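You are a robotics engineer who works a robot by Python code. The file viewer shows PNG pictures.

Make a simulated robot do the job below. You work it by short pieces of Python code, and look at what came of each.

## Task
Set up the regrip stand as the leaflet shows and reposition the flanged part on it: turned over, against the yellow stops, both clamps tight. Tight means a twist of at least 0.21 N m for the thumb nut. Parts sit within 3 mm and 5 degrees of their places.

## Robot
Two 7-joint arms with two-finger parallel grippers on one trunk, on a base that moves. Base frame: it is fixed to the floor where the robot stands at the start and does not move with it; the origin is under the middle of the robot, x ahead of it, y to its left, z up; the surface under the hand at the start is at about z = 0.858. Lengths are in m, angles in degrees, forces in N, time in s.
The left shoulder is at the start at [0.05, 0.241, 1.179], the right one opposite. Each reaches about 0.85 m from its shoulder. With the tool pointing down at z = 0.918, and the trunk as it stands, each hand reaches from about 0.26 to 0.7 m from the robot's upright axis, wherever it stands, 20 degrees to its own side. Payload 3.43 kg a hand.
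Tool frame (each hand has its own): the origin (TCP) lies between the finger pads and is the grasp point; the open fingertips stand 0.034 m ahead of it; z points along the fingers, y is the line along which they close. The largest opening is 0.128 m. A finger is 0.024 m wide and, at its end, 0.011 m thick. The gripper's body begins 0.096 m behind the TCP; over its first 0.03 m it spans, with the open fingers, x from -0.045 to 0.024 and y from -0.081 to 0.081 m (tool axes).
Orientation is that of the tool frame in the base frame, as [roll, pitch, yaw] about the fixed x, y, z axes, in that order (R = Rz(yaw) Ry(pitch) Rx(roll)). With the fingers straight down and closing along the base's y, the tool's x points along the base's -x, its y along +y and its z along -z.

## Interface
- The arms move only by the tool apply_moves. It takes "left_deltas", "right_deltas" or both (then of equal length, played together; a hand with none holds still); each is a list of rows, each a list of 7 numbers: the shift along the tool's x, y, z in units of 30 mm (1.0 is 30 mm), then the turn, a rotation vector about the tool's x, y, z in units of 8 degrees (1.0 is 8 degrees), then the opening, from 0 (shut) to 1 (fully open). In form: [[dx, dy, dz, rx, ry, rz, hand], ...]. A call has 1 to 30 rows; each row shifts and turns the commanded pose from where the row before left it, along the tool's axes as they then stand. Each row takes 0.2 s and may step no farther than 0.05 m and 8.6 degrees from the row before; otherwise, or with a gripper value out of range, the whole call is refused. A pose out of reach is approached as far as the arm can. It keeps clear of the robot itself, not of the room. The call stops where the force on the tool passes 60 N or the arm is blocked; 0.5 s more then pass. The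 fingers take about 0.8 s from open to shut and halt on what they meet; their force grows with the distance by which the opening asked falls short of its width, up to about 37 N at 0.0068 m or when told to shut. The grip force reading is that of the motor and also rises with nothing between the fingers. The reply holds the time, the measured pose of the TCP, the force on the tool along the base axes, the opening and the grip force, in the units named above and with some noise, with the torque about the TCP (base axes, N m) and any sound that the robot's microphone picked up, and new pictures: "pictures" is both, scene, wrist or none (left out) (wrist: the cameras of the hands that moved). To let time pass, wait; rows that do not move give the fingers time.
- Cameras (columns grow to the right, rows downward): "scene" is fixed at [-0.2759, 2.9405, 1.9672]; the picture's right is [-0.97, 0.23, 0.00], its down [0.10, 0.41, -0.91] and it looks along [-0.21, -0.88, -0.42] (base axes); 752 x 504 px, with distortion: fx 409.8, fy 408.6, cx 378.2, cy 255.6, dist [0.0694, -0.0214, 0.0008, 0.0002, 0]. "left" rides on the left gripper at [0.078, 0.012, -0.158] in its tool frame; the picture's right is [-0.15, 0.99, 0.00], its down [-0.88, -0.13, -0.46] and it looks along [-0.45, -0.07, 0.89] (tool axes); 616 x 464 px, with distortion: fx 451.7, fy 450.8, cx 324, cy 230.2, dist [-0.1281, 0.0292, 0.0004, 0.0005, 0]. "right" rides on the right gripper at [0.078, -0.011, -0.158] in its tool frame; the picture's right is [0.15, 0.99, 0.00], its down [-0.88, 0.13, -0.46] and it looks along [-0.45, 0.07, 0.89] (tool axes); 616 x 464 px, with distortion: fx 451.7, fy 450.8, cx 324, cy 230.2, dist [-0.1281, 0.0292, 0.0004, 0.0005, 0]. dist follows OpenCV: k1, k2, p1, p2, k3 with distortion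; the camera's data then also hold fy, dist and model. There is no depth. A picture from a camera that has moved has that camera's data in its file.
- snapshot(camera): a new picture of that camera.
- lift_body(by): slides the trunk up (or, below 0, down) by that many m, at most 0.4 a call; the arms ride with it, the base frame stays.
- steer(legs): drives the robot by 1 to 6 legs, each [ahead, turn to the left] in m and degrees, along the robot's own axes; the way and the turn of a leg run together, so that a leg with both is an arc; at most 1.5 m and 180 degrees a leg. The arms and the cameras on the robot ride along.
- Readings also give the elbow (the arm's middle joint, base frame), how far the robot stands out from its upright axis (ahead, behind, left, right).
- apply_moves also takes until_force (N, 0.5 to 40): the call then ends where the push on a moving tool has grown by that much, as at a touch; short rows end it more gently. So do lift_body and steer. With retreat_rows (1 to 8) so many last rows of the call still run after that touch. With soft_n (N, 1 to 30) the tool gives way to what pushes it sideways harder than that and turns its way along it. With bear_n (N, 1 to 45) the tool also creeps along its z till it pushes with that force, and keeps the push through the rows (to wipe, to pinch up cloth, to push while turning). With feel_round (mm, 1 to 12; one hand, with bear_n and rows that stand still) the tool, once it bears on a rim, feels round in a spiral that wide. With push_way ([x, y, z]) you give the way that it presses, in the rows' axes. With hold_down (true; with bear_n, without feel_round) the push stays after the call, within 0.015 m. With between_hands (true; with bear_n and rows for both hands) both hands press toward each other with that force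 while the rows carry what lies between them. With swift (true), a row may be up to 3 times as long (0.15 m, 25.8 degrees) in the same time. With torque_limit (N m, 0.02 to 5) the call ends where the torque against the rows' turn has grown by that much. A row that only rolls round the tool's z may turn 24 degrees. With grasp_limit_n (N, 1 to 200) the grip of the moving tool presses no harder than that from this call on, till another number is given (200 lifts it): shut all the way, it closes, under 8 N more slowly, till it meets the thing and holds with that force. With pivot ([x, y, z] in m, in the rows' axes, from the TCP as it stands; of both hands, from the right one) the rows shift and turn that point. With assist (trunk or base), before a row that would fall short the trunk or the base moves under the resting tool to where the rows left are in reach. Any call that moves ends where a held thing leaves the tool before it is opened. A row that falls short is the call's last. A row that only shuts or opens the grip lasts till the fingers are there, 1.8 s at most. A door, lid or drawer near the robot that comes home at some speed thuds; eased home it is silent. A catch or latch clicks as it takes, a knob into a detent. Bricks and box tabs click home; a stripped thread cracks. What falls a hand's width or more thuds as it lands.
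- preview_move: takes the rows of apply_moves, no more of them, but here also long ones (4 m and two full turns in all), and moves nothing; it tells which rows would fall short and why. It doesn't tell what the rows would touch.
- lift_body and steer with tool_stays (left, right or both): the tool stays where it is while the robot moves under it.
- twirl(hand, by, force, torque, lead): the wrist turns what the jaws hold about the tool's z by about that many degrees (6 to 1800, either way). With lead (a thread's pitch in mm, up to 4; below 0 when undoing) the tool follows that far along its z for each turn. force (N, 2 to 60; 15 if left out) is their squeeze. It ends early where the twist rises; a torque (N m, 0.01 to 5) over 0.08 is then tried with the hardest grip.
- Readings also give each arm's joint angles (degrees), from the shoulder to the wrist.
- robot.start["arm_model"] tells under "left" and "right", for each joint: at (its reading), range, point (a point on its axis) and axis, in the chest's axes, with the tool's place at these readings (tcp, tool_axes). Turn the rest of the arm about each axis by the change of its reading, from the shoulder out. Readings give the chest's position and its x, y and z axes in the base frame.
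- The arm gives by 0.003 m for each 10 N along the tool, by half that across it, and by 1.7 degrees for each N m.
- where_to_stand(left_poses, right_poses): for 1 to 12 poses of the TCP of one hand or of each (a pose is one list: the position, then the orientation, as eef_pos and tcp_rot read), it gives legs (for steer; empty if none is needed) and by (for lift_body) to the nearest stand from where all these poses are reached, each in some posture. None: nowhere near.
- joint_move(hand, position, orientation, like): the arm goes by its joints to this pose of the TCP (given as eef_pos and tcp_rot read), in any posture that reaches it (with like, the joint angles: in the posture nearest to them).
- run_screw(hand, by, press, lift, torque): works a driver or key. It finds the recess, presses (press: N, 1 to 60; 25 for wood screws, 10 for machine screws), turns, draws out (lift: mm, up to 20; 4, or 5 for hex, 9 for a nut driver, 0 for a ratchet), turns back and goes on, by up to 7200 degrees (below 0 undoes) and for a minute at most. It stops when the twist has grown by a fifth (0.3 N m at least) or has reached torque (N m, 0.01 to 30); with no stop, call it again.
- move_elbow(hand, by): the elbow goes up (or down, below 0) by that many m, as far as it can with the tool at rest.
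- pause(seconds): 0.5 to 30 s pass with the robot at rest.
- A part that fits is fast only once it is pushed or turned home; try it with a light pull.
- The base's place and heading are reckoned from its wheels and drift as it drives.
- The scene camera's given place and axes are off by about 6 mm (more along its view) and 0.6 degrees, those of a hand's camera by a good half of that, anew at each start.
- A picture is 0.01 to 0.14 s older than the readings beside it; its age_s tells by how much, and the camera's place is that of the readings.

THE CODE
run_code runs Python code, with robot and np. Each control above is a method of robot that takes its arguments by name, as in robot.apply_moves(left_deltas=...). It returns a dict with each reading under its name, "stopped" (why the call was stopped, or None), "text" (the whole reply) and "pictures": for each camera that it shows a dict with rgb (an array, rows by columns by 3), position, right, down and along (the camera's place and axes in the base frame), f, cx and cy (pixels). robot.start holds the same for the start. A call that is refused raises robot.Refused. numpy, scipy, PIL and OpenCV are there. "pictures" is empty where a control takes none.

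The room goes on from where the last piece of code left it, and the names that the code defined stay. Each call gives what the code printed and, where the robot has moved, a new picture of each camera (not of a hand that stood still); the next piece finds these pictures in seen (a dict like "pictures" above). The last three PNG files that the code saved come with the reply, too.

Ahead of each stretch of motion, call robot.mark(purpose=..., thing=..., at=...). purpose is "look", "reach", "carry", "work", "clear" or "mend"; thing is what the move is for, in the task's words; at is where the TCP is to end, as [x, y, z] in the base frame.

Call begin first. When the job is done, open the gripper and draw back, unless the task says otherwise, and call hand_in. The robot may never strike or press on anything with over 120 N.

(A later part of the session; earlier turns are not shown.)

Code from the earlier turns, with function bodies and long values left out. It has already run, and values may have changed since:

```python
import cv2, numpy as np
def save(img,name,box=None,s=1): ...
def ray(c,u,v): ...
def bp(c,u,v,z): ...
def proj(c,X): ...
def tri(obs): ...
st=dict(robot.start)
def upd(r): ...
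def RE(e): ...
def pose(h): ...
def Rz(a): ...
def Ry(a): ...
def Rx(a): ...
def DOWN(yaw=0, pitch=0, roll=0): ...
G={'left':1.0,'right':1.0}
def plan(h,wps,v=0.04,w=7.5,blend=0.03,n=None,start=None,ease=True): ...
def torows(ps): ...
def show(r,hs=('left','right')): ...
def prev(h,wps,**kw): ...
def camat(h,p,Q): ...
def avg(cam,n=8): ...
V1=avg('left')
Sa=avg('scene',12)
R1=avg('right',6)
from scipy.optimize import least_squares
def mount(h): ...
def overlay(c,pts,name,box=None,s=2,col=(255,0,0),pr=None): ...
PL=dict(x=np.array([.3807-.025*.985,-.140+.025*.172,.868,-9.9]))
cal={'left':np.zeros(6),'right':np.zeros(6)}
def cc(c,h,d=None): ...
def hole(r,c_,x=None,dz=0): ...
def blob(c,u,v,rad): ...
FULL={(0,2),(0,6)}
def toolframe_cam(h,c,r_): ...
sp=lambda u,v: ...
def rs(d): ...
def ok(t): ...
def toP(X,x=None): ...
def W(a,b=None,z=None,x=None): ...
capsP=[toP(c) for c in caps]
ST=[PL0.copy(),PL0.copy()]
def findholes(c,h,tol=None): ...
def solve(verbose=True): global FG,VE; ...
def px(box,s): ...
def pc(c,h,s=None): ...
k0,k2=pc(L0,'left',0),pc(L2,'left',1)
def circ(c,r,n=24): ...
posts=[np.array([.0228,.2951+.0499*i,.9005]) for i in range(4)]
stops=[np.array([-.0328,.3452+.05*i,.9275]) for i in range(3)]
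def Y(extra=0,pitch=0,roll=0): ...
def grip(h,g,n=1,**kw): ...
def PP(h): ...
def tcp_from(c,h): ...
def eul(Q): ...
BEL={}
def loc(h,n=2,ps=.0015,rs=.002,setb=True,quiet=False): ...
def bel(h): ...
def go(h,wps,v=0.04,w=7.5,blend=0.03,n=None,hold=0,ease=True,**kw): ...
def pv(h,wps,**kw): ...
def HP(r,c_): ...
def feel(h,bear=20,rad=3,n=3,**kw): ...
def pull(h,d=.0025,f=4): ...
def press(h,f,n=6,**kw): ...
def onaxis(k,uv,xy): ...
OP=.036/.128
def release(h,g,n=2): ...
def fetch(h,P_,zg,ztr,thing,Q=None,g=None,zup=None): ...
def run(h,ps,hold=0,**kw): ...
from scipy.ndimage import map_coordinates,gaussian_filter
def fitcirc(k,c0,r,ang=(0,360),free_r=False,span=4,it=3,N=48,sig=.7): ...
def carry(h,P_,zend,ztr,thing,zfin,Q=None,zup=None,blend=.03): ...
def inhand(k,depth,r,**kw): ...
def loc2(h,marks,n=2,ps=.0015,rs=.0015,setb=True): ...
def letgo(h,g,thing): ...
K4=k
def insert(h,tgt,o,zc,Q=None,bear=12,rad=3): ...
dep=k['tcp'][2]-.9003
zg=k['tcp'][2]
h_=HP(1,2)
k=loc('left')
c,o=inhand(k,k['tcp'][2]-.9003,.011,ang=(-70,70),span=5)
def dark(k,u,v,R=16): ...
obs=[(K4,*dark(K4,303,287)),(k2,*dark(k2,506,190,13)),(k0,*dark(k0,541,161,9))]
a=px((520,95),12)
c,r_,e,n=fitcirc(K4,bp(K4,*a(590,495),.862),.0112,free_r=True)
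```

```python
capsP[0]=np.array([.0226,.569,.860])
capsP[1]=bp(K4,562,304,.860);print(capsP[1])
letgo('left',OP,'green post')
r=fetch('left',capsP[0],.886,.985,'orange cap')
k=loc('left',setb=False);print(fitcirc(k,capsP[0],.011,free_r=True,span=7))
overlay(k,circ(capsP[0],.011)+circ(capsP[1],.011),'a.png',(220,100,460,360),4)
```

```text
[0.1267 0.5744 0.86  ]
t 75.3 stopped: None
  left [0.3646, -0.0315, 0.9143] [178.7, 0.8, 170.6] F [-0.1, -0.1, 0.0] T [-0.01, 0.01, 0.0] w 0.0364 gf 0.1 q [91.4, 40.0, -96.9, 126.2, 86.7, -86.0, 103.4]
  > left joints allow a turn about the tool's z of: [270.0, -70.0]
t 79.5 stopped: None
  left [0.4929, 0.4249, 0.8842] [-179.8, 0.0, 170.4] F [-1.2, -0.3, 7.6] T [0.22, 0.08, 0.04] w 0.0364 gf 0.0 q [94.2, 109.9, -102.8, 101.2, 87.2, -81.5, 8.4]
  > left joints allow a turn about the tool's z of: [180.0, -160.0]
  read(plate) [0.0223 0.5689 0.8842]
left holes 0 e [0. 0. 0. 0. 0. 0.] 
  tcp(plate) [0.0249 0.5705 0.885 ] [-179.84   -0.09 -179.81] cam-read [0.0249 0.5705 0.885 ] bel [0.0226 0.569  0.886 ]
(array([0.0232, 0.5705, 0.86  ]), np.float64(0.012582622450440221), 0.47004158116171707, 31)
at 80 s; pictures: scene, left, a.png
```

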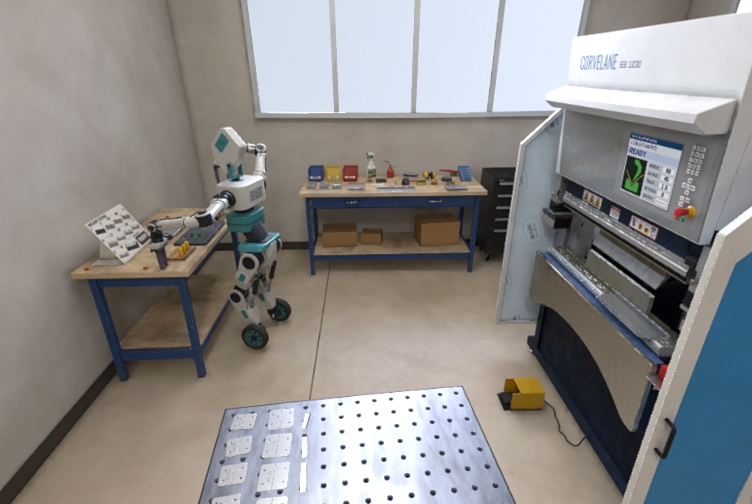

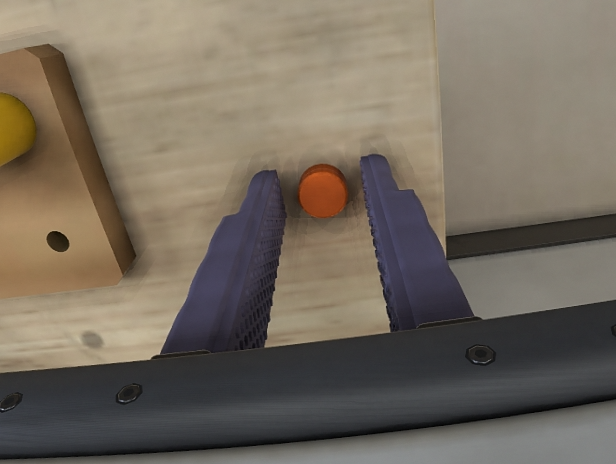

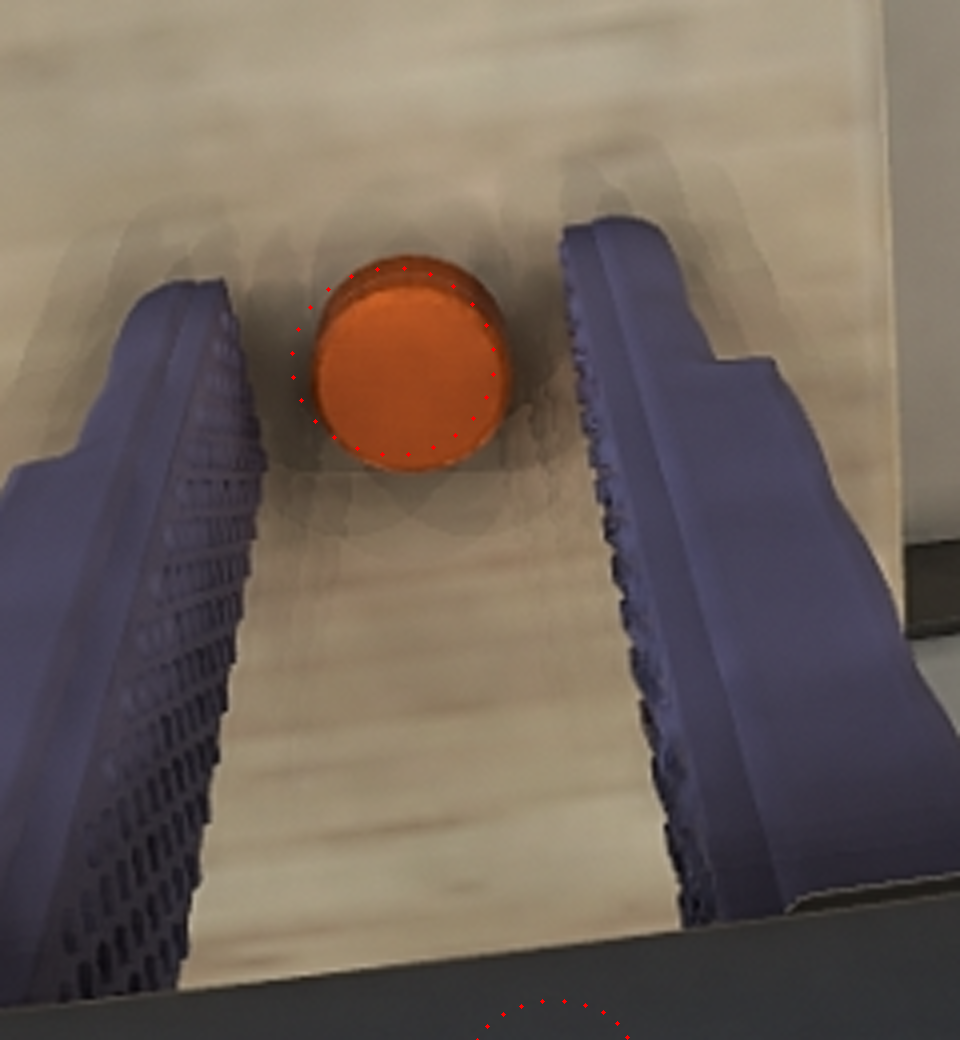

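```python
p0,Q0=bel('left')
r=go('left',[(p0+[0,0,.0035],None,None)],n=1,ease=False)
r=grip('left',0)
k=loc('left',setb=False);zg=(k['tcp'][2]+PP('left')[2])/2;dep=zg-.8605;print('zg',zg)
BEL['left']=(W((k['tcp']+PP('left'))/2-[.0008,.001,0]),bel('left')[1])
h_=HP(1,6)
r=carry('left',h_,.948,.985,'orange cap',.936,zup=.98,blend=.04)
k=loc('left');c,o=inhand(k,dep,.011,ang=(-70,70),span=5)
overlay(k,circ(c,.011)+circ([.025,-.1,.9003],.011),'a.png',(260,120,390,330),5)
```

```text
t 80.0 stopped: None
  left [0.4929, 0.425, 0.8842] [-179.8, 0.0, 170.4] F [1.1, -0.4, 3.7] T [0.05, -0.04, 0.03] w 0.0364 gf 0.0 q [94.1, 110.1, -102.6, 101.4, 87.1, -81.6, 8.5]
  > left joints allow a turn about the tool's z of: [180.0, -160.0]
  read(plate) [0.0223 0.569  0.8842]
t 80.7 stopped: None
  left [0.4943, 0.4272, 0.8828] [-179.6, 0.3, 170.6] F [0.4, 2.9, 3.7] T [0.15, 0.01, -0.03] w 0.0205 gf 37.0 q [94.2, 110.1, -102.6, 101.0, 87.3, -81.6, 8.1]
  > left joints allow a turn about the tool's z of: [180.0, -160.0]
left holes 0 e [0. 0. 0. 0. 0. 0.] 
  tcp(plate) [0.0229 0.5723 0.8846] [-179.7    -0.09 -179.76] cam-read [0.0229 0.5723 0.8846] bel [0.0226 0.569  0.8895]
zg 0.8837196814700052
t 85.8 stopped: None
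  left [0.3323, -0.2268, 0.9556] [-179.3, -0.1, 170.5] F [0.6, 0.8, -0.6] T [0.0, 0.01, 0.01] w 0.0205 gf 37.2 q [94.9, 4.5, -92.4, 91.0, 94.7, -87.1, 103.2]
  > left joints allow a turn about the tool's z of: [270.0, -70.0]
  read(plate) [-0.0255 -0.1006  0.9556]
left holes 17 e [-0.0019  0.0007 -0.0001 -0.0026 -0.0002  0.0003] 
  tcp(plate) [-0.0241 -0.1015  0.9561] [-179.24   -0.02 -179.79] cam-read [-0.0248 -0.0995  0.9555] bel [-0.025 -0.1    0.948]
held centre [-0.0246 -0.1016  0.9329] r 0.011 err 0.43 48 offset from tcp [-0.0005 -0.0001 -0.0232]
at 86 s; pictures: scene, left, a.png
```

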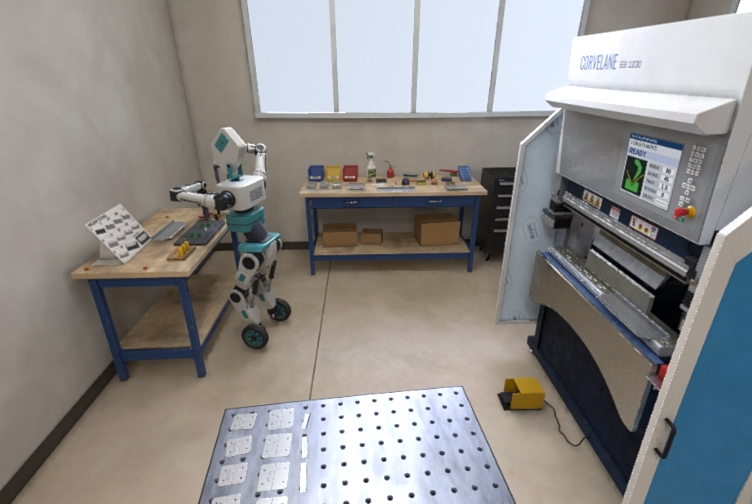

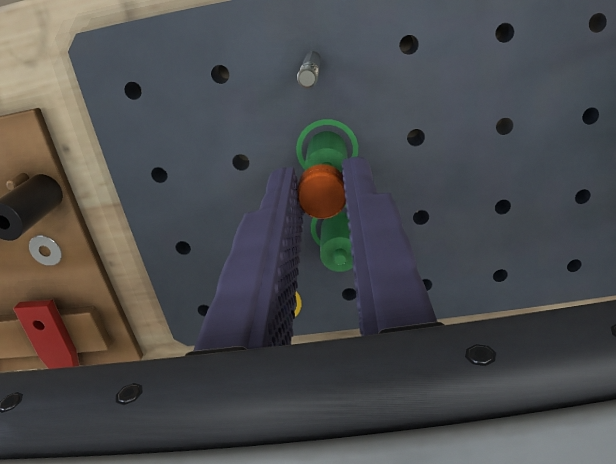

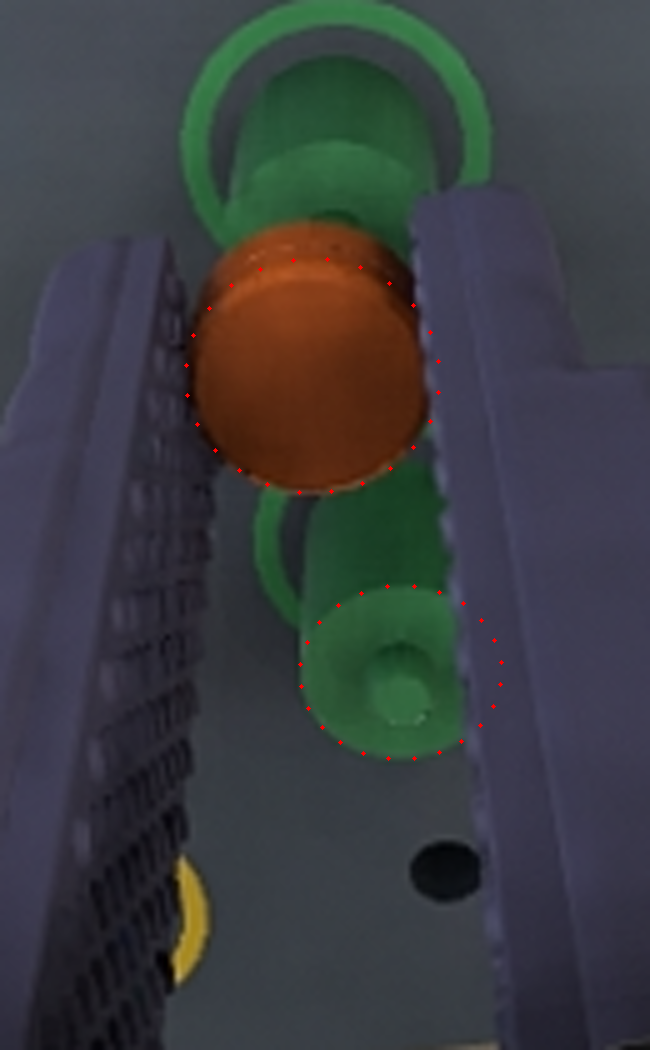

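```python
print(st['chest position'],st['chest axes'],st['trunk travel left (down, up)'])
c,o=inhand(k,.0338,.011,ang=(125,235),span=4)
def insert(h,tgt,o,zc,zs,Q=None,f=8,bear=12,rad=3,step=.004,tol=.0025):
    "tgt: plate xy; o: held offset; zc: tcp height of first contact; zs: seated height"
    x,y=tgt[0]-o[0],tgt[1]-o[1];p0,Q0=bel(h);Q=Q0 if Q is None else Q;g=G[h]
    ps=[(p0,Q0,g),(W(x,y,zc+.004),Q,g),(W(x,y,zc+.002),Q,g)]
    n=int(np.ceil((zc+.002-zs+.004)/step))
    ps+=[(W(x,y,z),Q,g) for z in np.linspace(zc+.002,zs-.004,n+1)[1:]]
    r=run(h,ps,until_force=f)
    if rad and PP(h)[2]>zs+tol: r=feel(h,bear,rad)
    return r
r=insert('left',h_,o,.9003+.034+.0055,.9003+.034,Q=Y(),rad=0)
k=loc('left');c,o=inhand(k,.0338,.011,ang=(125,235),span=4)
save(k['raw']['rgb'],'a.png',(260,120,390,250),6)
```

```text
[-0.001, -0.0002, 1.1754] [[0.896, -0.4442, 0.0], [0.4442, 0.896, 0.0], [0.0, 0.0, 1.0]] [-0.348, 0.053]
held centre [-0.0243 -0.1019  0.9223] r 0.011 err 0.12 48 offset from tcp [-0.0002 -0.0004 -0.0338]
t 87.9 stopped: stopped in row 5 (left hand): the force on the tool changed by as much as was asked; the commanded pose now lies on the row's line, as far along as the tool got
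  left [0.3333, -0.2247, 0.9346] [-179.7, 0.0, 170.1] F [-0.4, 0.1, 1.1] T [-0.02, 0.02, -0.03] w 0.0205 gf 37.1 q [92.7, 4.2, -94.7, 91.0, 92.5, -85.2, 103.0]
  > left joints allow a turn about the tool's z of: [270.0, -70.0]
  > heard: snap
  > stopped in row 5 (left hand): the force on the tool changed by as much as was asked; the commanded pose now lies on the row's line, as far along as the tool got
  read(plate) [-0.0249 -0.0983  0.9346]
left holes 14 e [-0.0006 -0.0009 -0.     -0.0012 -0.     -0.0009] 
  tcp(plate) [-0.0245 -0.1     0.9348] [-179.83   -0.01  179.84] cam-read [-0.0238 -0.0995  0.935 ] bel None
held centre [-0.0247 -0.1001  0.901 ] r 0.011 err 0.12 47 offset from tcp [-0.0002 -0.0001 -0.0338]
at 88 s; pictures: scene, left, a.png
```

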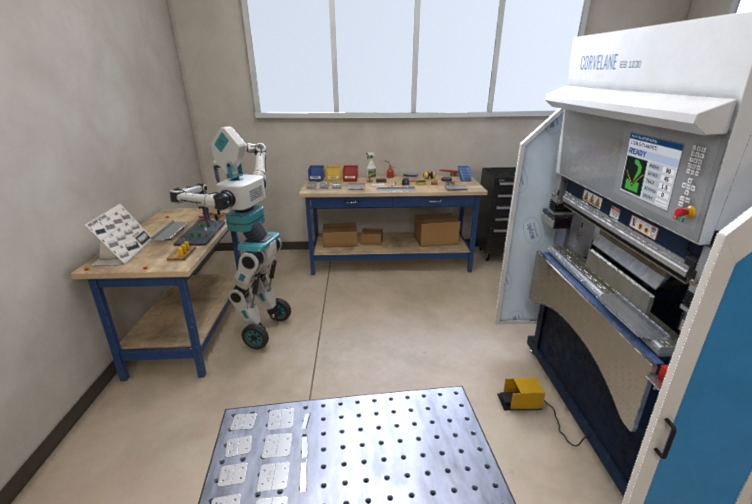

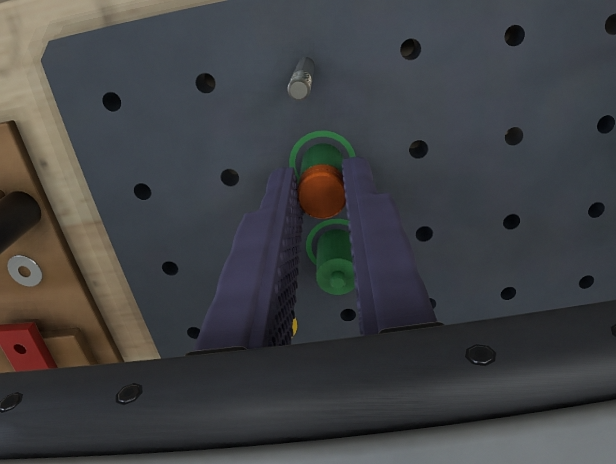

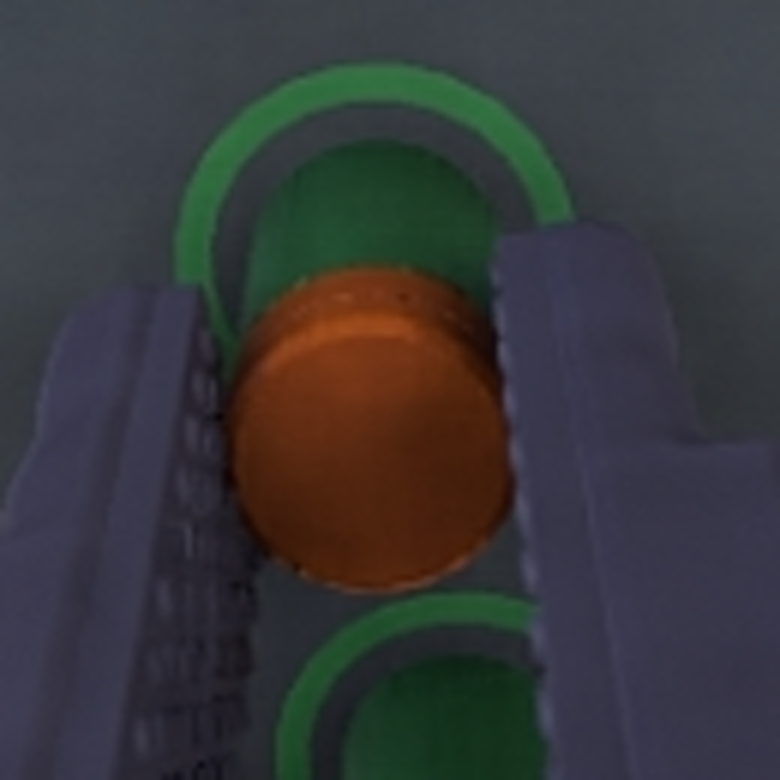

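```python
letgo('left',OP,'orange cap')
r=fetch('left',capsP[1],.895,.985,'orange cap')
print(st['chest position'],st['chest axes'])
k=loc('left',setb=False);c0=capsP[1]+[.001,.001,.0005];c,r_,e,n=fitcirc(k,c0,.011,ang=(-100,100),span=7);print(c,e,n)
overlay(k,circ(c,.011),'a.png',(220,100,460,260),4)
```

```text
t 88.5 stopped: None
  left [0.3352, -0.2257, 0.9339] [179.8, 0.1, 170.1] F [0.8, 0.2, -0.4] T [0.02, 0.0, 0.0] w 0.0363 gf 0.0 q [92.8, 3.9, -94.8, 90.5, 92.7, -85.6, 102.8]
  > left joints allow a turn about the tool's z of: [270.0, -70.0]
t 93.7 stopped: None
  left [0.5971, 0.417, 0.8984] [179.8, 0.0, 170.1] F [-0.3, 0.1, 0.7] T [0.02, -0.02, -0.01] w 0.0363 gf 0.1 q [82.0, 90.8, -90.6, 78.1, 91.7, -81.5, 3.6]
  > left joints allow a turn about the tool's z of: [170.0, -160.0]
  read(plate) [0.1264 0.5788 0.8984]
[0.0006, -0.0002, 1.1804] [[0.896, -0.4441, 0.0], [0.4441, 0.896, 0.0], [0.0, 0.0, 1.0]]
left holes 0 e [0. 0. 0. 0. 0. 0.] 
  tcp(plate) [0.1269 0.5792 0.8996] [179.62  -0.02 179.81] cam-read [0.1269 0.5792 0.8996] bel [0.1267 0.5744 0.895 ]
[0.1308 0.5768 0.8605] 0.1169871725240498 48
at 94 s; pictures: scene, left, a.png
```

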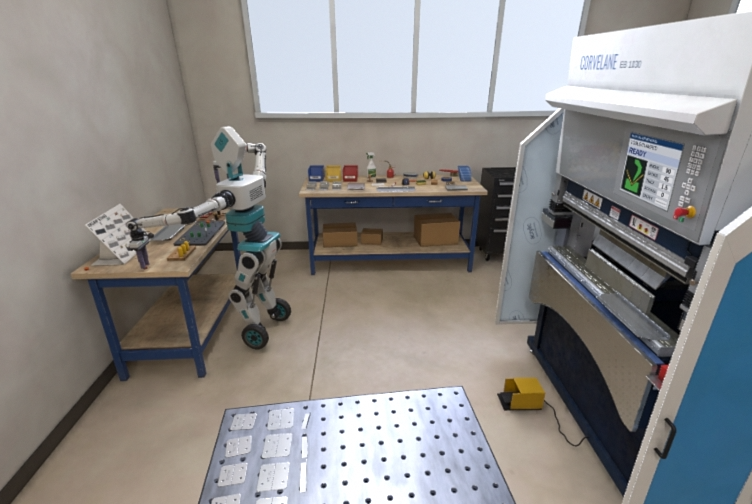

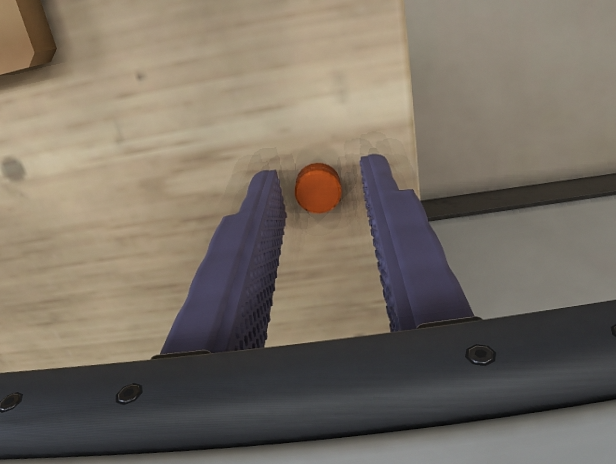

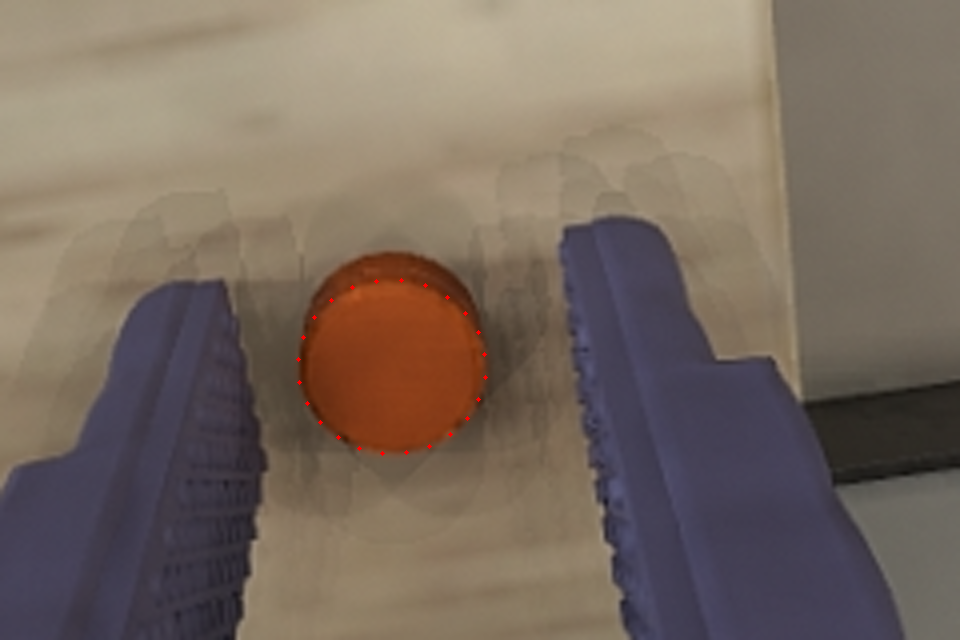

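```python
def shift(h,d,**kw):
    p0,Q0=bel(h);return go(h,[(p0+Rz(PL['x'][3])@np.array(d,float),None,None)],**kw)
zr=(k['tcp'][2]+PP('left')[2])/2
r=shift('left',[c[0]-k['tcp'][0],c[1]-k['tcp'][1],.8858-zr],v=.007)
r=grip('left',0)
k=loc('left',setb=False);zg=(k['tcp'][2]+PP('left')[2])/2;dep=zg-.8505;print('zg',zg)
BEL['left']=(W((k['tcp']+PP('left'))/2-[.0008,.001,0]),bel('left')[1])
h_=HP(1,2)
r=carry('left',h_,.952,.985,'orange cap',.936,zup=.98,blend=.04)
k=loc('left');c,o=inhand(k,dep,.011,ang=(125,235),span=5)
overlay(k,circ(c,.011)+circ([.025,.1,.9003],.011)+circ([-.025,.1,.9003],.011),'a.png',(260,120,390,330),5)
```

```text
t 94.8 stopped: None
  left [0.6013, 0.4117, 0.8848] [179.8, 0.1, 170.1] F [0.4, -0.2, 0.5] T [0.02, 0.0, -0.01] w 0.0363 gf 0.0 q [80.6, 89.6, -91.5, 77.3, 92.1, -79.3, 4.0]
  > left joints allow a turn about the tool's z of: [170.0, -160.0]
  read(plate) [0.1314 0.5743 0.8848]
t 95.6 stopped: None
  left [0.601, 0.4121, 0.8847] [179.8, 0.1, 170.1] F [-0.1, -0.2, 0.3] T [-0.02, -0.03, 0.0] w 0.0207 gf 36.9 q [80.6, 89.6, -91.5, 77.3, 92.1, -79.3, 4.0]
  > left joints allow a turn about the tool's z of: [170.0, -160.0]
left holes 0 e [0. 0. 0. 0. 0. 0.] 
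  tcp(plate) [0.1302 0.5751 0.8863] [179.73  -0.04 179.83] cam-read [0.1302 0.5751 0.8863] bel [0.1306 0.5719 0.8818]
zg 0.8854966300233158
t 99.9 stopped: None
  left [0.3661, -0.0294, 0.9474] [179.8, 0.0, 170.1] F [0.4, 0.1, -0.3] T [-0.01, 0.02, -0.01] w 0.0207 gf 36.6 q [87.8, 41.5, -86.8, 126.5, 89.8, -92.6, 101.4]
  > left joints allow a turn about the tool's z of: [270.0, -70.0]
  read(plate) [-0.0256  0.0997  0.9474]
left holes 17 e [-0.0009 -0.0009 -0.0007 -0.0013  0.0005 -0.0015] 
  tcp(plate) [-0.0254  0.0988  0.9491] [179.73   0.04 179.88] cam-read [-0.0244  0.0994  0.9488] bel [-0.025  0.1    0.952]
held centre [-0.0257  0.0988  0.9141] r 0.011 err 0.01 48 offset from tcp [-0.0003  0.0001 -0.035 ]
at 100 s; pictures: scene, left, a.png
```

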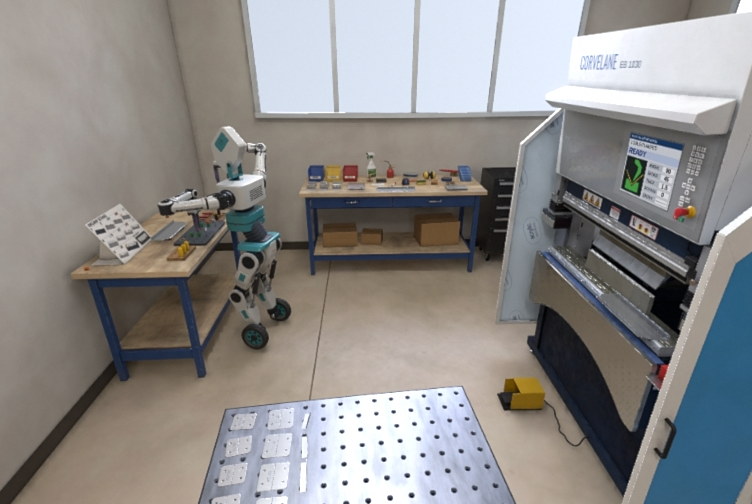

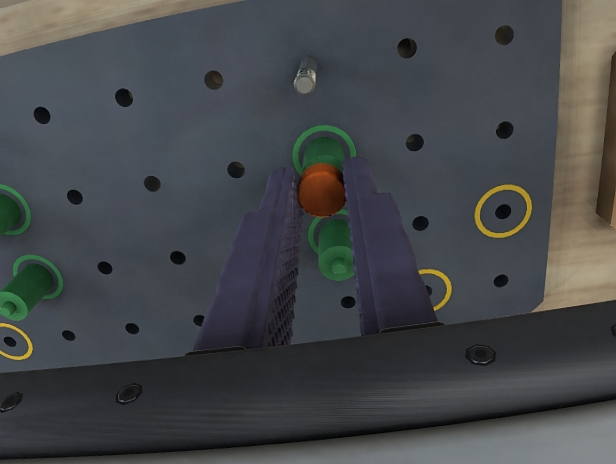

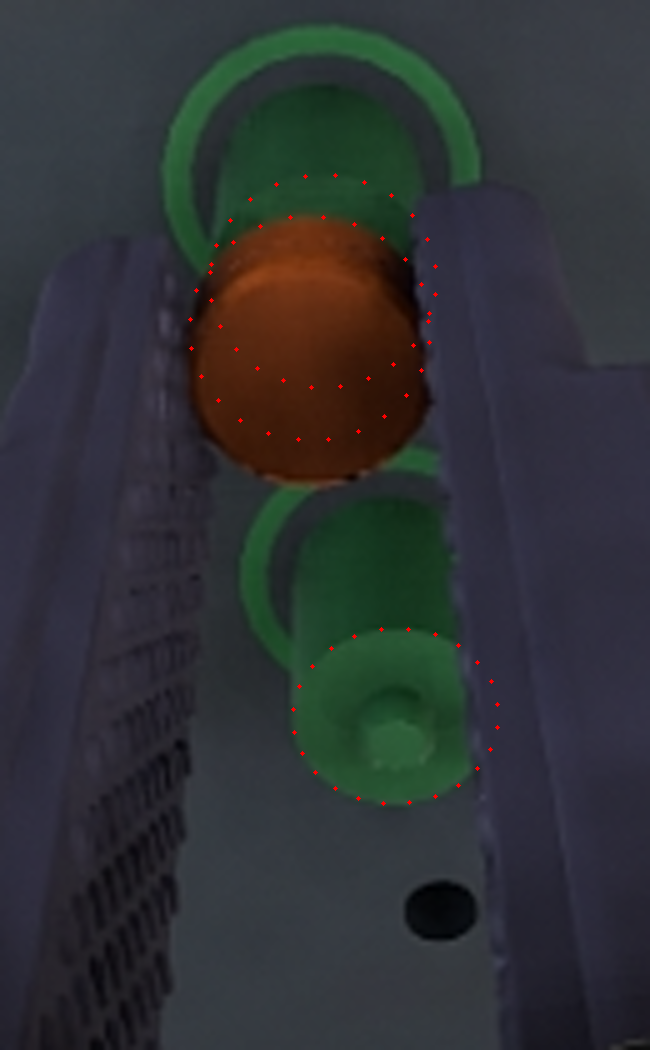

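```python
r=insert('left',h_,o,.9003+dep+.0055,.9003+dep,Q=Y(),rad=0)
k=loc('left');c,o=inhand(k,dep,.011,ang=(125,235),span=4)
print(st['chest position'],st['stands out'],st['robot x, y, heading'])
```

```text
t 101.7 stopped: stopped in row 5 (left hand): the force on the tool changed by as much as was asked; the commanded pose now lies on the row's line, as far along as the tool got
  left [0.367, -0.0295, 0.9363] [179.7, 0.1, 170.1] F [0.3, -0.2, 0.2] T [0.03, -0.04, 0.0] w 0.0207 gf 37.2 q [86.3, 41.8, -87.9, 126.5, 87.5, -91.6, 101.1]
  > left joints allow a turn about the tool's z of: [270.0, -70.0]
  > heard: snap
  > stopped in row 5 (left hand): the force on the tool changed by as much as was asked; the commanded pose now lies on the row's line, as far along as the tool got
  read(plate) [-0.0247  0.0997  0.9363]
left holes 17 e [-0.0008 -0.0003 -0.0003 -0.0005 -0.0004  0.0001] 
  tcp(plate) [-0.0246  0.0999  0.936 ] [179.7    0.1  179.85] cam-read [-0.0241  0.1008  0.9358] bel None
held centre [-0.0248  0.1     0.901 ] r 0.011 err 0.11 48 offset from tcp [-0.0002  0.0001 -0.035 ]
[0.0004, -0.0002, 1.1804] [0.419, 0.28, 0.492, 0.537] [-0.0004, -0.0035, -26.7]
at 102 s; pictures: scene, left
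```

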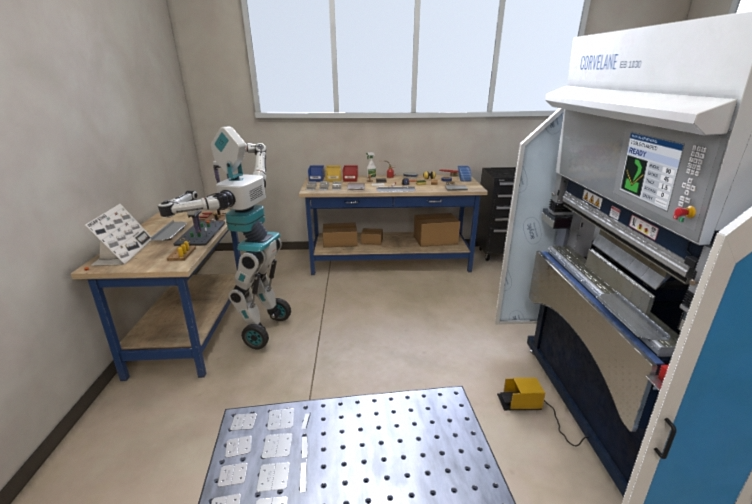

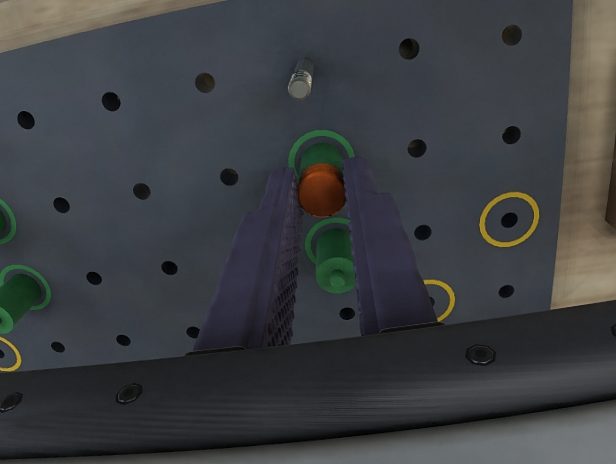

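```python
W0=lambda a,b,z:W(a,b,z,x=ST[0])
known=[(sp(915,520),W0(.0228,.4448,.900)),(sp(1222,443),W0(-.1,.228,.866)),(sp(935,437),W0(.1,.228,.866)),(sp(1392,236),W0(-.1,-.228,.866)),(sp(1150,232),W0(.1,-.228,.866)),
 (sp(850,646),W0(.0226,.569,.856)),(sp(677,654),W0(.130,.5755,.856)),(sp(1045,418),W0(-.0328,.3452,.925)),(sp(992,472),W0(-.0328,.4452,.925))]
pV,QV=tcp_from(V1,'left');known.append((sp(648,152),pV+QV@[0,.07,.034]))
s=least_squares(lambda d:np.r_[np.concatenate([(proj(cc(Sa,None,d),np.array(X,float))[0]-uv)/.5 for uv,X in known]),d/np.r_[.006,.006,.012,.01,.01,.01]],np.zeros(6),x_scale=.005,loss='soft_l1');cal['scene']=s.x;print(s.x,s.fun.round(1))
Sp=pc(Sa,'scene',0);kv=pc(V1,'left',0)
print('caps',[bp(Sp,*sp(u,v),.856) for u,v in[(850,646),(677,654),(149,663),(875,196)]])
print('table',[bp(Sp,*sp(u,v),.85) for u,v in[(10,710),(1065,700),(840,122),(1400,120)]])
print('leaf base',[bp(Sp,*sp(u,v),.852) for u,v in[(490,620),(195,635),(260,580)]])
print('leaf BR',tri([(kv,128,13),(k0,237,313),(pc(R1,'right',0),430,333)]))
print('leaf BL',tri([(kv,539,-4),(Sp,*sp(490,620))]))
print('leaf TL',tri([(kv,556,292),(Sp,*sp(133,270))]))
print('leaf TR',tri([(kv,131,305),(Sp,*sp(450,75))]))
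print('wall',[bp(Sp,u,v,0) for u,v in[(5,497),(112,375)]],'leg',bp(Sp,203,377,0),bp(Sp,124,380,0))
print('table back edge in V1',[bp(kv,u,v,.85) for u,v in[(0,155),(125,150)]],bp(kv,551,140,.85))
```

```text
[-0.0011 -0.0014  0.0021  0.0032 -0.0092 -0.0037] [ 0.  -1.7 -2.4 -1.7  0.6  0.6 -0.5 -0.2  0.7  1.3  0.5 -0.1  0.7 -0.2  0.1  1.3 -0.4  1.4 -0.7 -0.9 -0.2 -0.2  0.2  0.3 -0.9 -0.4]
caps [array([0.0236, 0.5699, 0.856 ]), array([0.1315, 0.5767, 0.856 ]), array([0.4648, 0.5731, 0.856 ]), array([ 0.3952, -0.3791,  0.856 ])]
table [array([0.5197, 0.6272, 0.85  ]), array([-0.1434,  0.6479,  0.85  ]), array([ 0.5263, -0.6191,  0.85  ]), array([ 0.0033, -0.6104,  0.85  ])]
leaf base [array([0.2853, 0.5076, 0.852 ]), array([0.4661, 0.522 , 0.852 ]), array([0.4736, 0.4331, 0.852 ])]
leaf BR (array([0.2973, 0.0939, 0.8544]), [array([-1. ,  1.3]), array([1.3, 0.3]), array([-0. , -1.2])])
leaf BL (array([0.2803, 0.5147, 0.855 ]), [array([0. , 0.7]), array([0.1, 0. ])])
leaf TL (array([0.4287, 0.5245, 1.1141]), [array([-0. ,  1.8]), array([0.2, 0.3])])
leaf TR (array([0.4505, 0.0977, 1.115 ]), [array([-0.2,  1.2]), array([0.1, 0.2])])
wall [array([0.5994, 1.3895, 0.    ]), array([0.5642, 0.5116, 0.    ])] leg [-0.0653  0.5753  0.    ] [0.4566 0.5691 0.    ]
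table back edge in V1 [array([ 0.5235, -0.1995,  0.85  ]), array([0.5226, 0.0052, 0.85  ])] [0.5078 0.624  0.85  ]
at 102 s; pictures: none, as the robot has not moved
```

```python
def robotP():
    x,y,a=st['robot x, y, heading'];q=toP([x,y,0]);return np.array([q[0],q[1],a-PL['x'][3]])
print(robotP())
def hyp(sx,sy,sa):
    x,y,a=st['robot x, y, heading'];M=Rz(a-sa)
    return lambda p,Q:(M@(np.array(p,float)-[sx,sy,0])+[x,y,0],M@Q)
def lean(capc,az,tilt,zb=.8505,fw=.001):
    "plate pose that puts the lowest finger corner 1.2 mm over zb on the cap's axis"
    Q=DOWN(az,tilt);return np.array([capc[0],capc[1],zb+.0012])-Rz(az)@[fw,0,0]-Q@[.012,0,.034],Q
capsP[2]=np.array([.4648,.5731,.86]);capsP[3]=np.array([.3952,-.3791,.86])
pg,Qg=lean(capsP[2],-60,35);print(pg)
p0,Q0=bel('left')
for sy in(.70,.76,.82):
  for sa in(-90,-80):
    T=hyp(-.39,sy,sa)
    wp=[(p0+[0,0,.1],None,None),(*T([.1,.68,1.04],DOWN(-70,15)),None),(*T(pg-Qg[:,2]*.1,Qg),None),(*T(pg,Qg),None)]
    print(sy,sa,pv('left',wp,v=.049)[:260])
for sa,tilt,az in((10,30,-28),(20,30,-25),(30,25,-22),(40,25,-20),(40,20,-20)):
    T=hyp(-.39,.066,sa);pr,Qr=lean(capsP[3],az,tilt)
    wp=[(*T(pr+[-.05,.02,.12],Qr),.3),(*T(pr,Qr),None)]
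    print('R',sa,tilt,pv('right',wp,v=.049)[:300])
```

```text
[ -0.3912   0.0631 -16.9424]
[0.4595 0.5823 0.8864]
0.7 -90 left hand would fall short: row 5, 6, 7, 8, 9, 10, 11, 12, 13, 14, 15, 16 (row 5: joint 4 at its end (1 is at the shoulder); short by 0.013 m and 1.0 degrees; another posture of the arm reaches the last pose; with assist the robot looks for a place from which 
0.7 -80 left hand would fall short: row 6, 7, 8, 9, 10, 11, 12 (row 6: joint 4 at its end (1 is at the shoulder); short by 0.048 m and 2.0 degrees; another posture of the arm reaches the last pose; with assist the robot looks for a place from which the rows are in rea
0.76 -90 left hand would fall short: row 6, 7, 8, 9, 10, 11, 12, 13 (row 6: joint 4 at its end (1 is at the shoulder); short by 0.043 m and 2.0 degrees; another posture of the arm reaches the last pose; with assist the robot looks for a place from which the rows are in
0.76 -80 left hand would fall short: row 6, 7, 8, 9, 10 (row 6: joint 4 at its end (1 is at the shoulder); short by 0.034 m and 2.0 degrees; another posture of the arm reaches the last pose; with assist the robot looks for a place from which the rows are in reach)
0.82 -90 left hand would fall short: row 6, 7, 8, 9, 10, 11, 12 (row 6: joint 4 at its end (1 is at the shoulder); short by 0.031 m and 1.0 degrees; another posture of the arm reaches the last pose; with assist the robot looks for a place from which the rows are in rea
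0.82 -80 left hand would fall short: row 7 (row 7: joint 4 at its end (1 is at the shoulder); short by 0.024 m and 1.0 degrees; another posture of the arm reaches the last pose; with assist the robot looks for a place from which the rows are in reach)
R 10 30 right hand would fall short: row 11, 12, 13 (row 11: joint 1, 2 at its end (1 is at the shoulder); short by 0.021 m and 0.0 degrees; another posture of the arm reaches the last pose; with assist the robot looks for a place from which the rows are in reach)
R 20 30 right hand would fall short: row 13 (row 13: joint 1 at its end (1 is at the shoulder); short by 0.018 m and 0.0 degrees; another posture of the arm reaches the last pose; with assist the robot looks for a place from which the rows are in reach)
R 30 25 every row is in reach
R 40 25 every row is in reach
R 40 20 every row is in reach
at 102 s; pictures: scene
```

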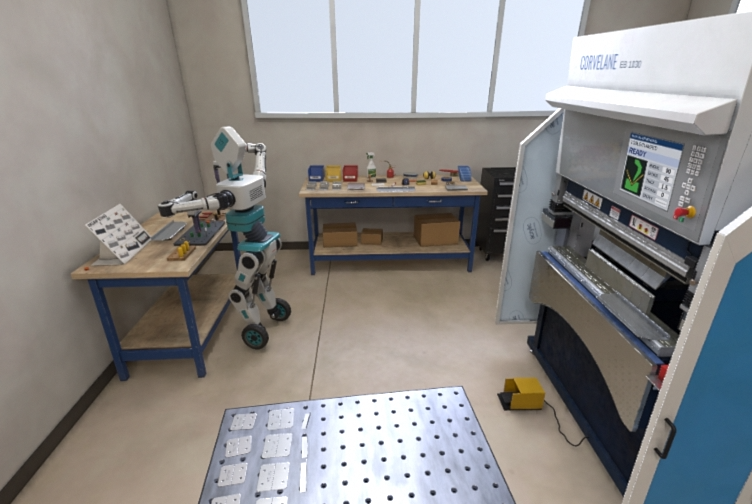

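```python
p0,Q0=bel('left')
for sy in(.74,.78,.82,.86):
  for sa in(-90,):
    T=hyp(-.39,sy,sa)
    wp=[(p0+[0,0,.1],None,None),(*T([.08,sy-.32,1.04],DOWN(-80,10)),None),(*T([.27,.66,1.02],DOWN(-65,25)),None),(*T(pg-Qg[:,2]*.1,Qg),None),(*T(pg,Qg),None)]
    print(sy,sa,pv('left',wp,v=.049)[:260])
print(robot.where_to_stand(left_poses=[np.r_[W(pg),eul(Rz(PL['x'][3])@Qg)].tolist()])['text'])
```

```text
0.74 -90 every row is in reach
0.78 -90 every row is in reach
0.82 -90 every row is in reach
0.86 -90 every row is in reach
legs: [[0.0, 80.5], [0.9124, 0.0], [0.0, -80.5]]
by: 0.0
at 102 s; pictures: scene
```

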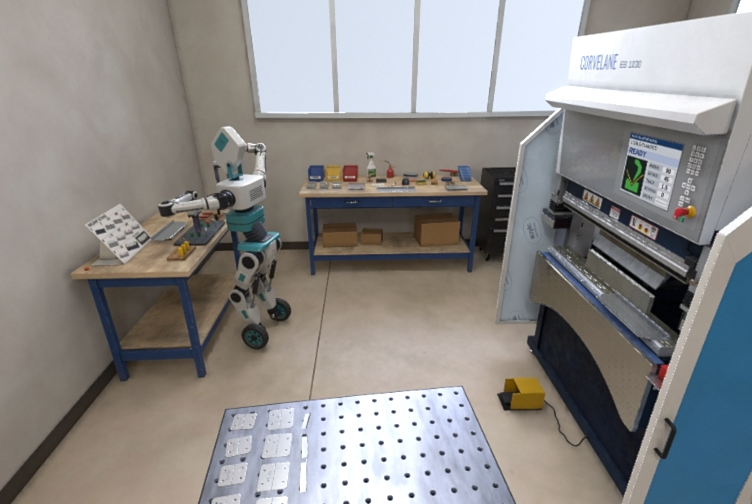

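```python
letgo('left',OP,'orange cap')
p0,Q0=bel('left')
r=go('left',[(p0+[0,0,.11],None,None)])
K6=loc('left',setb=False)
robot.mark(purpose='reach',thing='orange cap',at=W(pg).tolist())
r=upd(robot.steer(legs=[[0,-72.6],[-.717,0]]));show(r);BEL.clear();print(robotP(),st['stands out'])
```

```text
t 102.4 stopped: None
  left [0.3689, -0.0286, 0.9353] [179.7, 0.1, 170.1] F [-0.1, -0.1, -0.4] T [0.0, 0.03, 0.05] w 0.0356 gf 0.0 q [86.2, 41.9, -87.8, 126.3, 87.5, -91.6, 100.9]
  > left joints allow a turn about the tool's z of: [270.0, -70.0]
t 103.7 stopped: None
  left [0.3681, -0.0256, 1.0431] [179.8, 0.1, 170.1] F [-0.2, -1.0, 0.4] T [-0.01, 0.02, -0.02] w 0.0356 gf 0.1 q [97.1, 40.7, -77.3, 123.4, 104.2, -101.5, 101.1]
  > left joints allow a turn about the tool's z of: [270.0, -70.0]
  read(plate) [-0.0243  0.1038  1.0431]
left holes 20 e [-0.0014  0.0001 -0.0002 -0.0017  0.0002 -0.0009] 
  tcp(plate) [-0.0236  0.1021  1.0438] [179.8    0.03 179.83] cam-read [-0.0236  0.1035  1.0435] bel [-0.0246  0.0999  1.046 ]
t 110.9 stopped: None
  left [0.1953, 0.3662, 1.0431] [179.8, 0.1, 97.6] F [-0.2, -0.1, -0.1] T [-0.01, 0.0, -0.02] w 0.0356 gf 0.0 q [97.1, 40.7, -77.3, 123.3, 104.2, -101.6, 101.1]
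  right [-0.2353, 0.4026, 1.1836] [-180.0, 0.1, 81.1] F [0.8, -0.2, 0.2] T [0.04, 0.0, 0.01] w 0.1281 gf 0.1 q [-16.5, 132.1, 40.3, 104.8, -46.8, 94.1, -142.4]
[ -0.4029   0.7963 -89.2424] [0.42, 0.28, 0.492, 0.537]
at 111 s; pictures: scene, right, left
```

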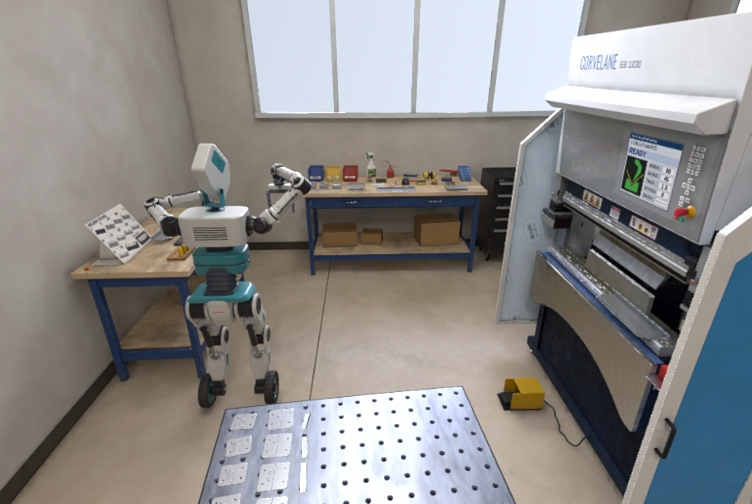

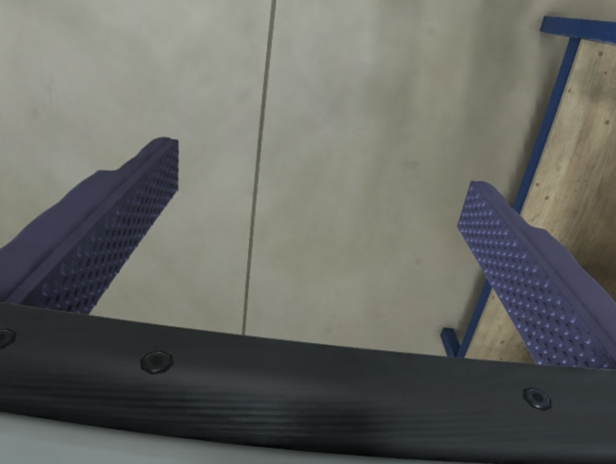

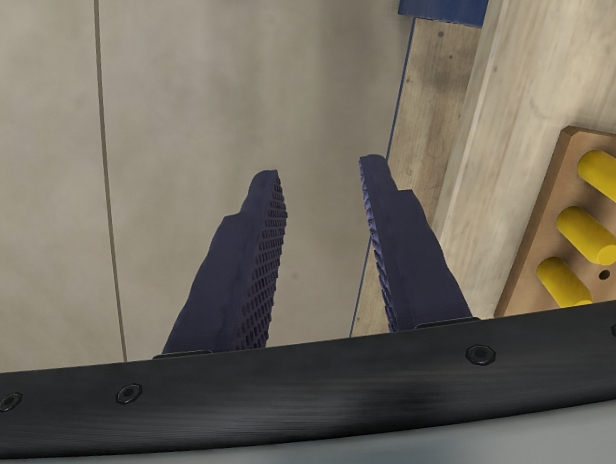

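```python
FULLsave=set(FULL)
def shot(h,n=2):
    c=avg(h,n);k=cc(c,h);x=PL['x'];R_=Rz(-x[3]);k['position']=R_@(k['position']-[x[0],x[1],0])
    for n_ in('right','down','along'):k[n_]=R_@k[n_]
    p,M=tcp_from(c,h);k['raw']=c;k['tcp']=toP(p);k['Q']=R_@M;return k
k=shot('left')
overlay(k,sum([circ([q[0],q[1],.868],.0125) for q in stops]+[circ([q[0],q[1],.868],.005,8) for q in posts],[]),'a.png',(456,100,616,330),5)
print(bp(k,604,275,.868),PP('left'))
```

```text
[0.0219 0.3598 0.868 ] [-0.261   0.4606  1.0431]
at 111 s; pictures: a.png
```

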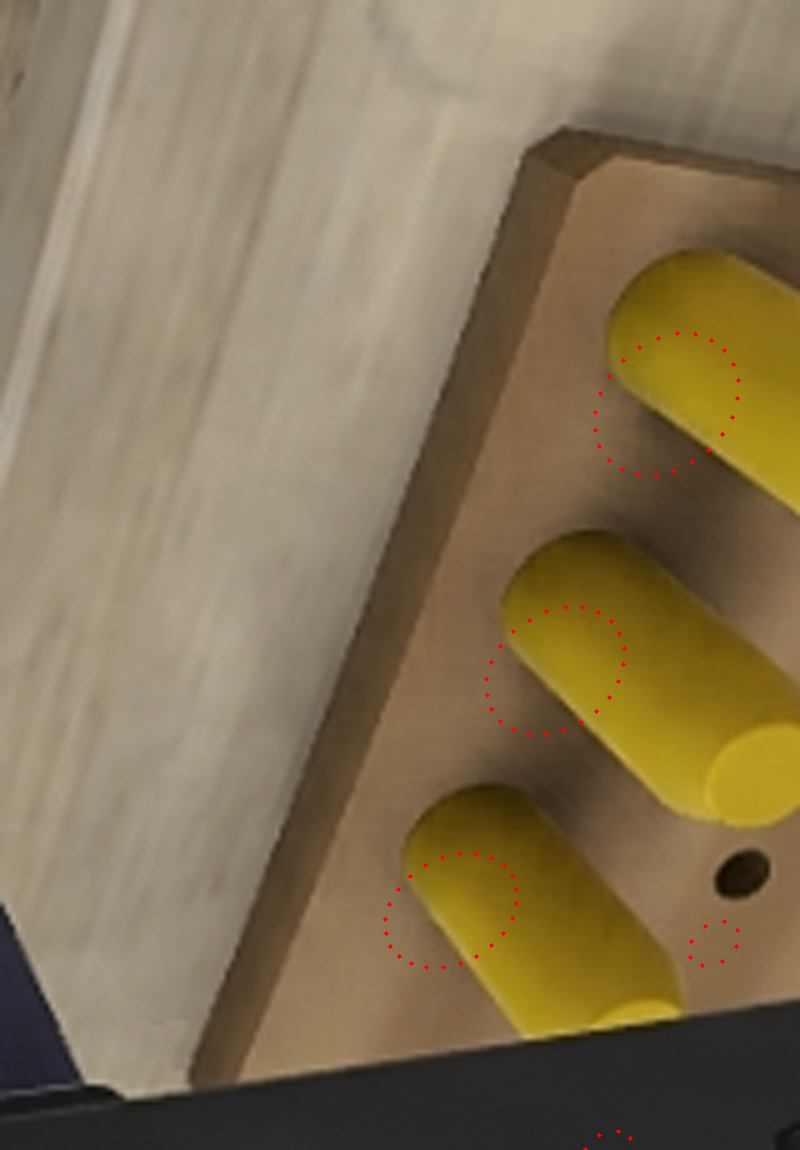

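```python
PL['x'][:2]+=(Rz(PL['x'][3])@[-.001,.0148,0])[:2];ST.append(PL['x'].copy());cur=2;print(robotP())
def WQ(p,Q):return W(p),Rz(PL['x'][3])@Q
wp=[(*WQ([.02,.48,1.05],DOWN(-82,8)),None),(*WQ([.26,.66,1.03],DOWN(-65,25)),None),(*WQ(pg-Qg[:,2]*.09,Qg),.044/.128)]
print(pv('left',wp+[(*WQ(pg,Qg),None)],blend=.08))
r=go('left',wp,blend=.08)
k=shot('left');print(k['tcp'],st['left_elbow'],toP(st['left_elbow']))
overlay(k,circ(capsP[2],.011),'a.png',None,2)
```

```text
[ -0.4019   0.7815 -89.2424]
every row is in reach
t 115.6 stopped: None
  left [0.91, 0.4277, 0.9596] [-179.8, 34.9, 110.4] F [-0.1, 0.9, 0.0] T [0.01, -0.03, 0.02] w 0.0437 gf 0.1 q [114.5, 124.0, -95.4, 67.6, 88.7, -67.9, -30.1]
  > left joints allow a turn about the tool's z of: [140.0, -200.0]
  read(plate) [0.4339 0.6276 0.9596]
[0.4341 0.6277 0.9603] [0.6257, 0.7361, 1.12] [0.1015 0.8833 1.12  ]
at 116 s; pictures: scene, left, a.png
```

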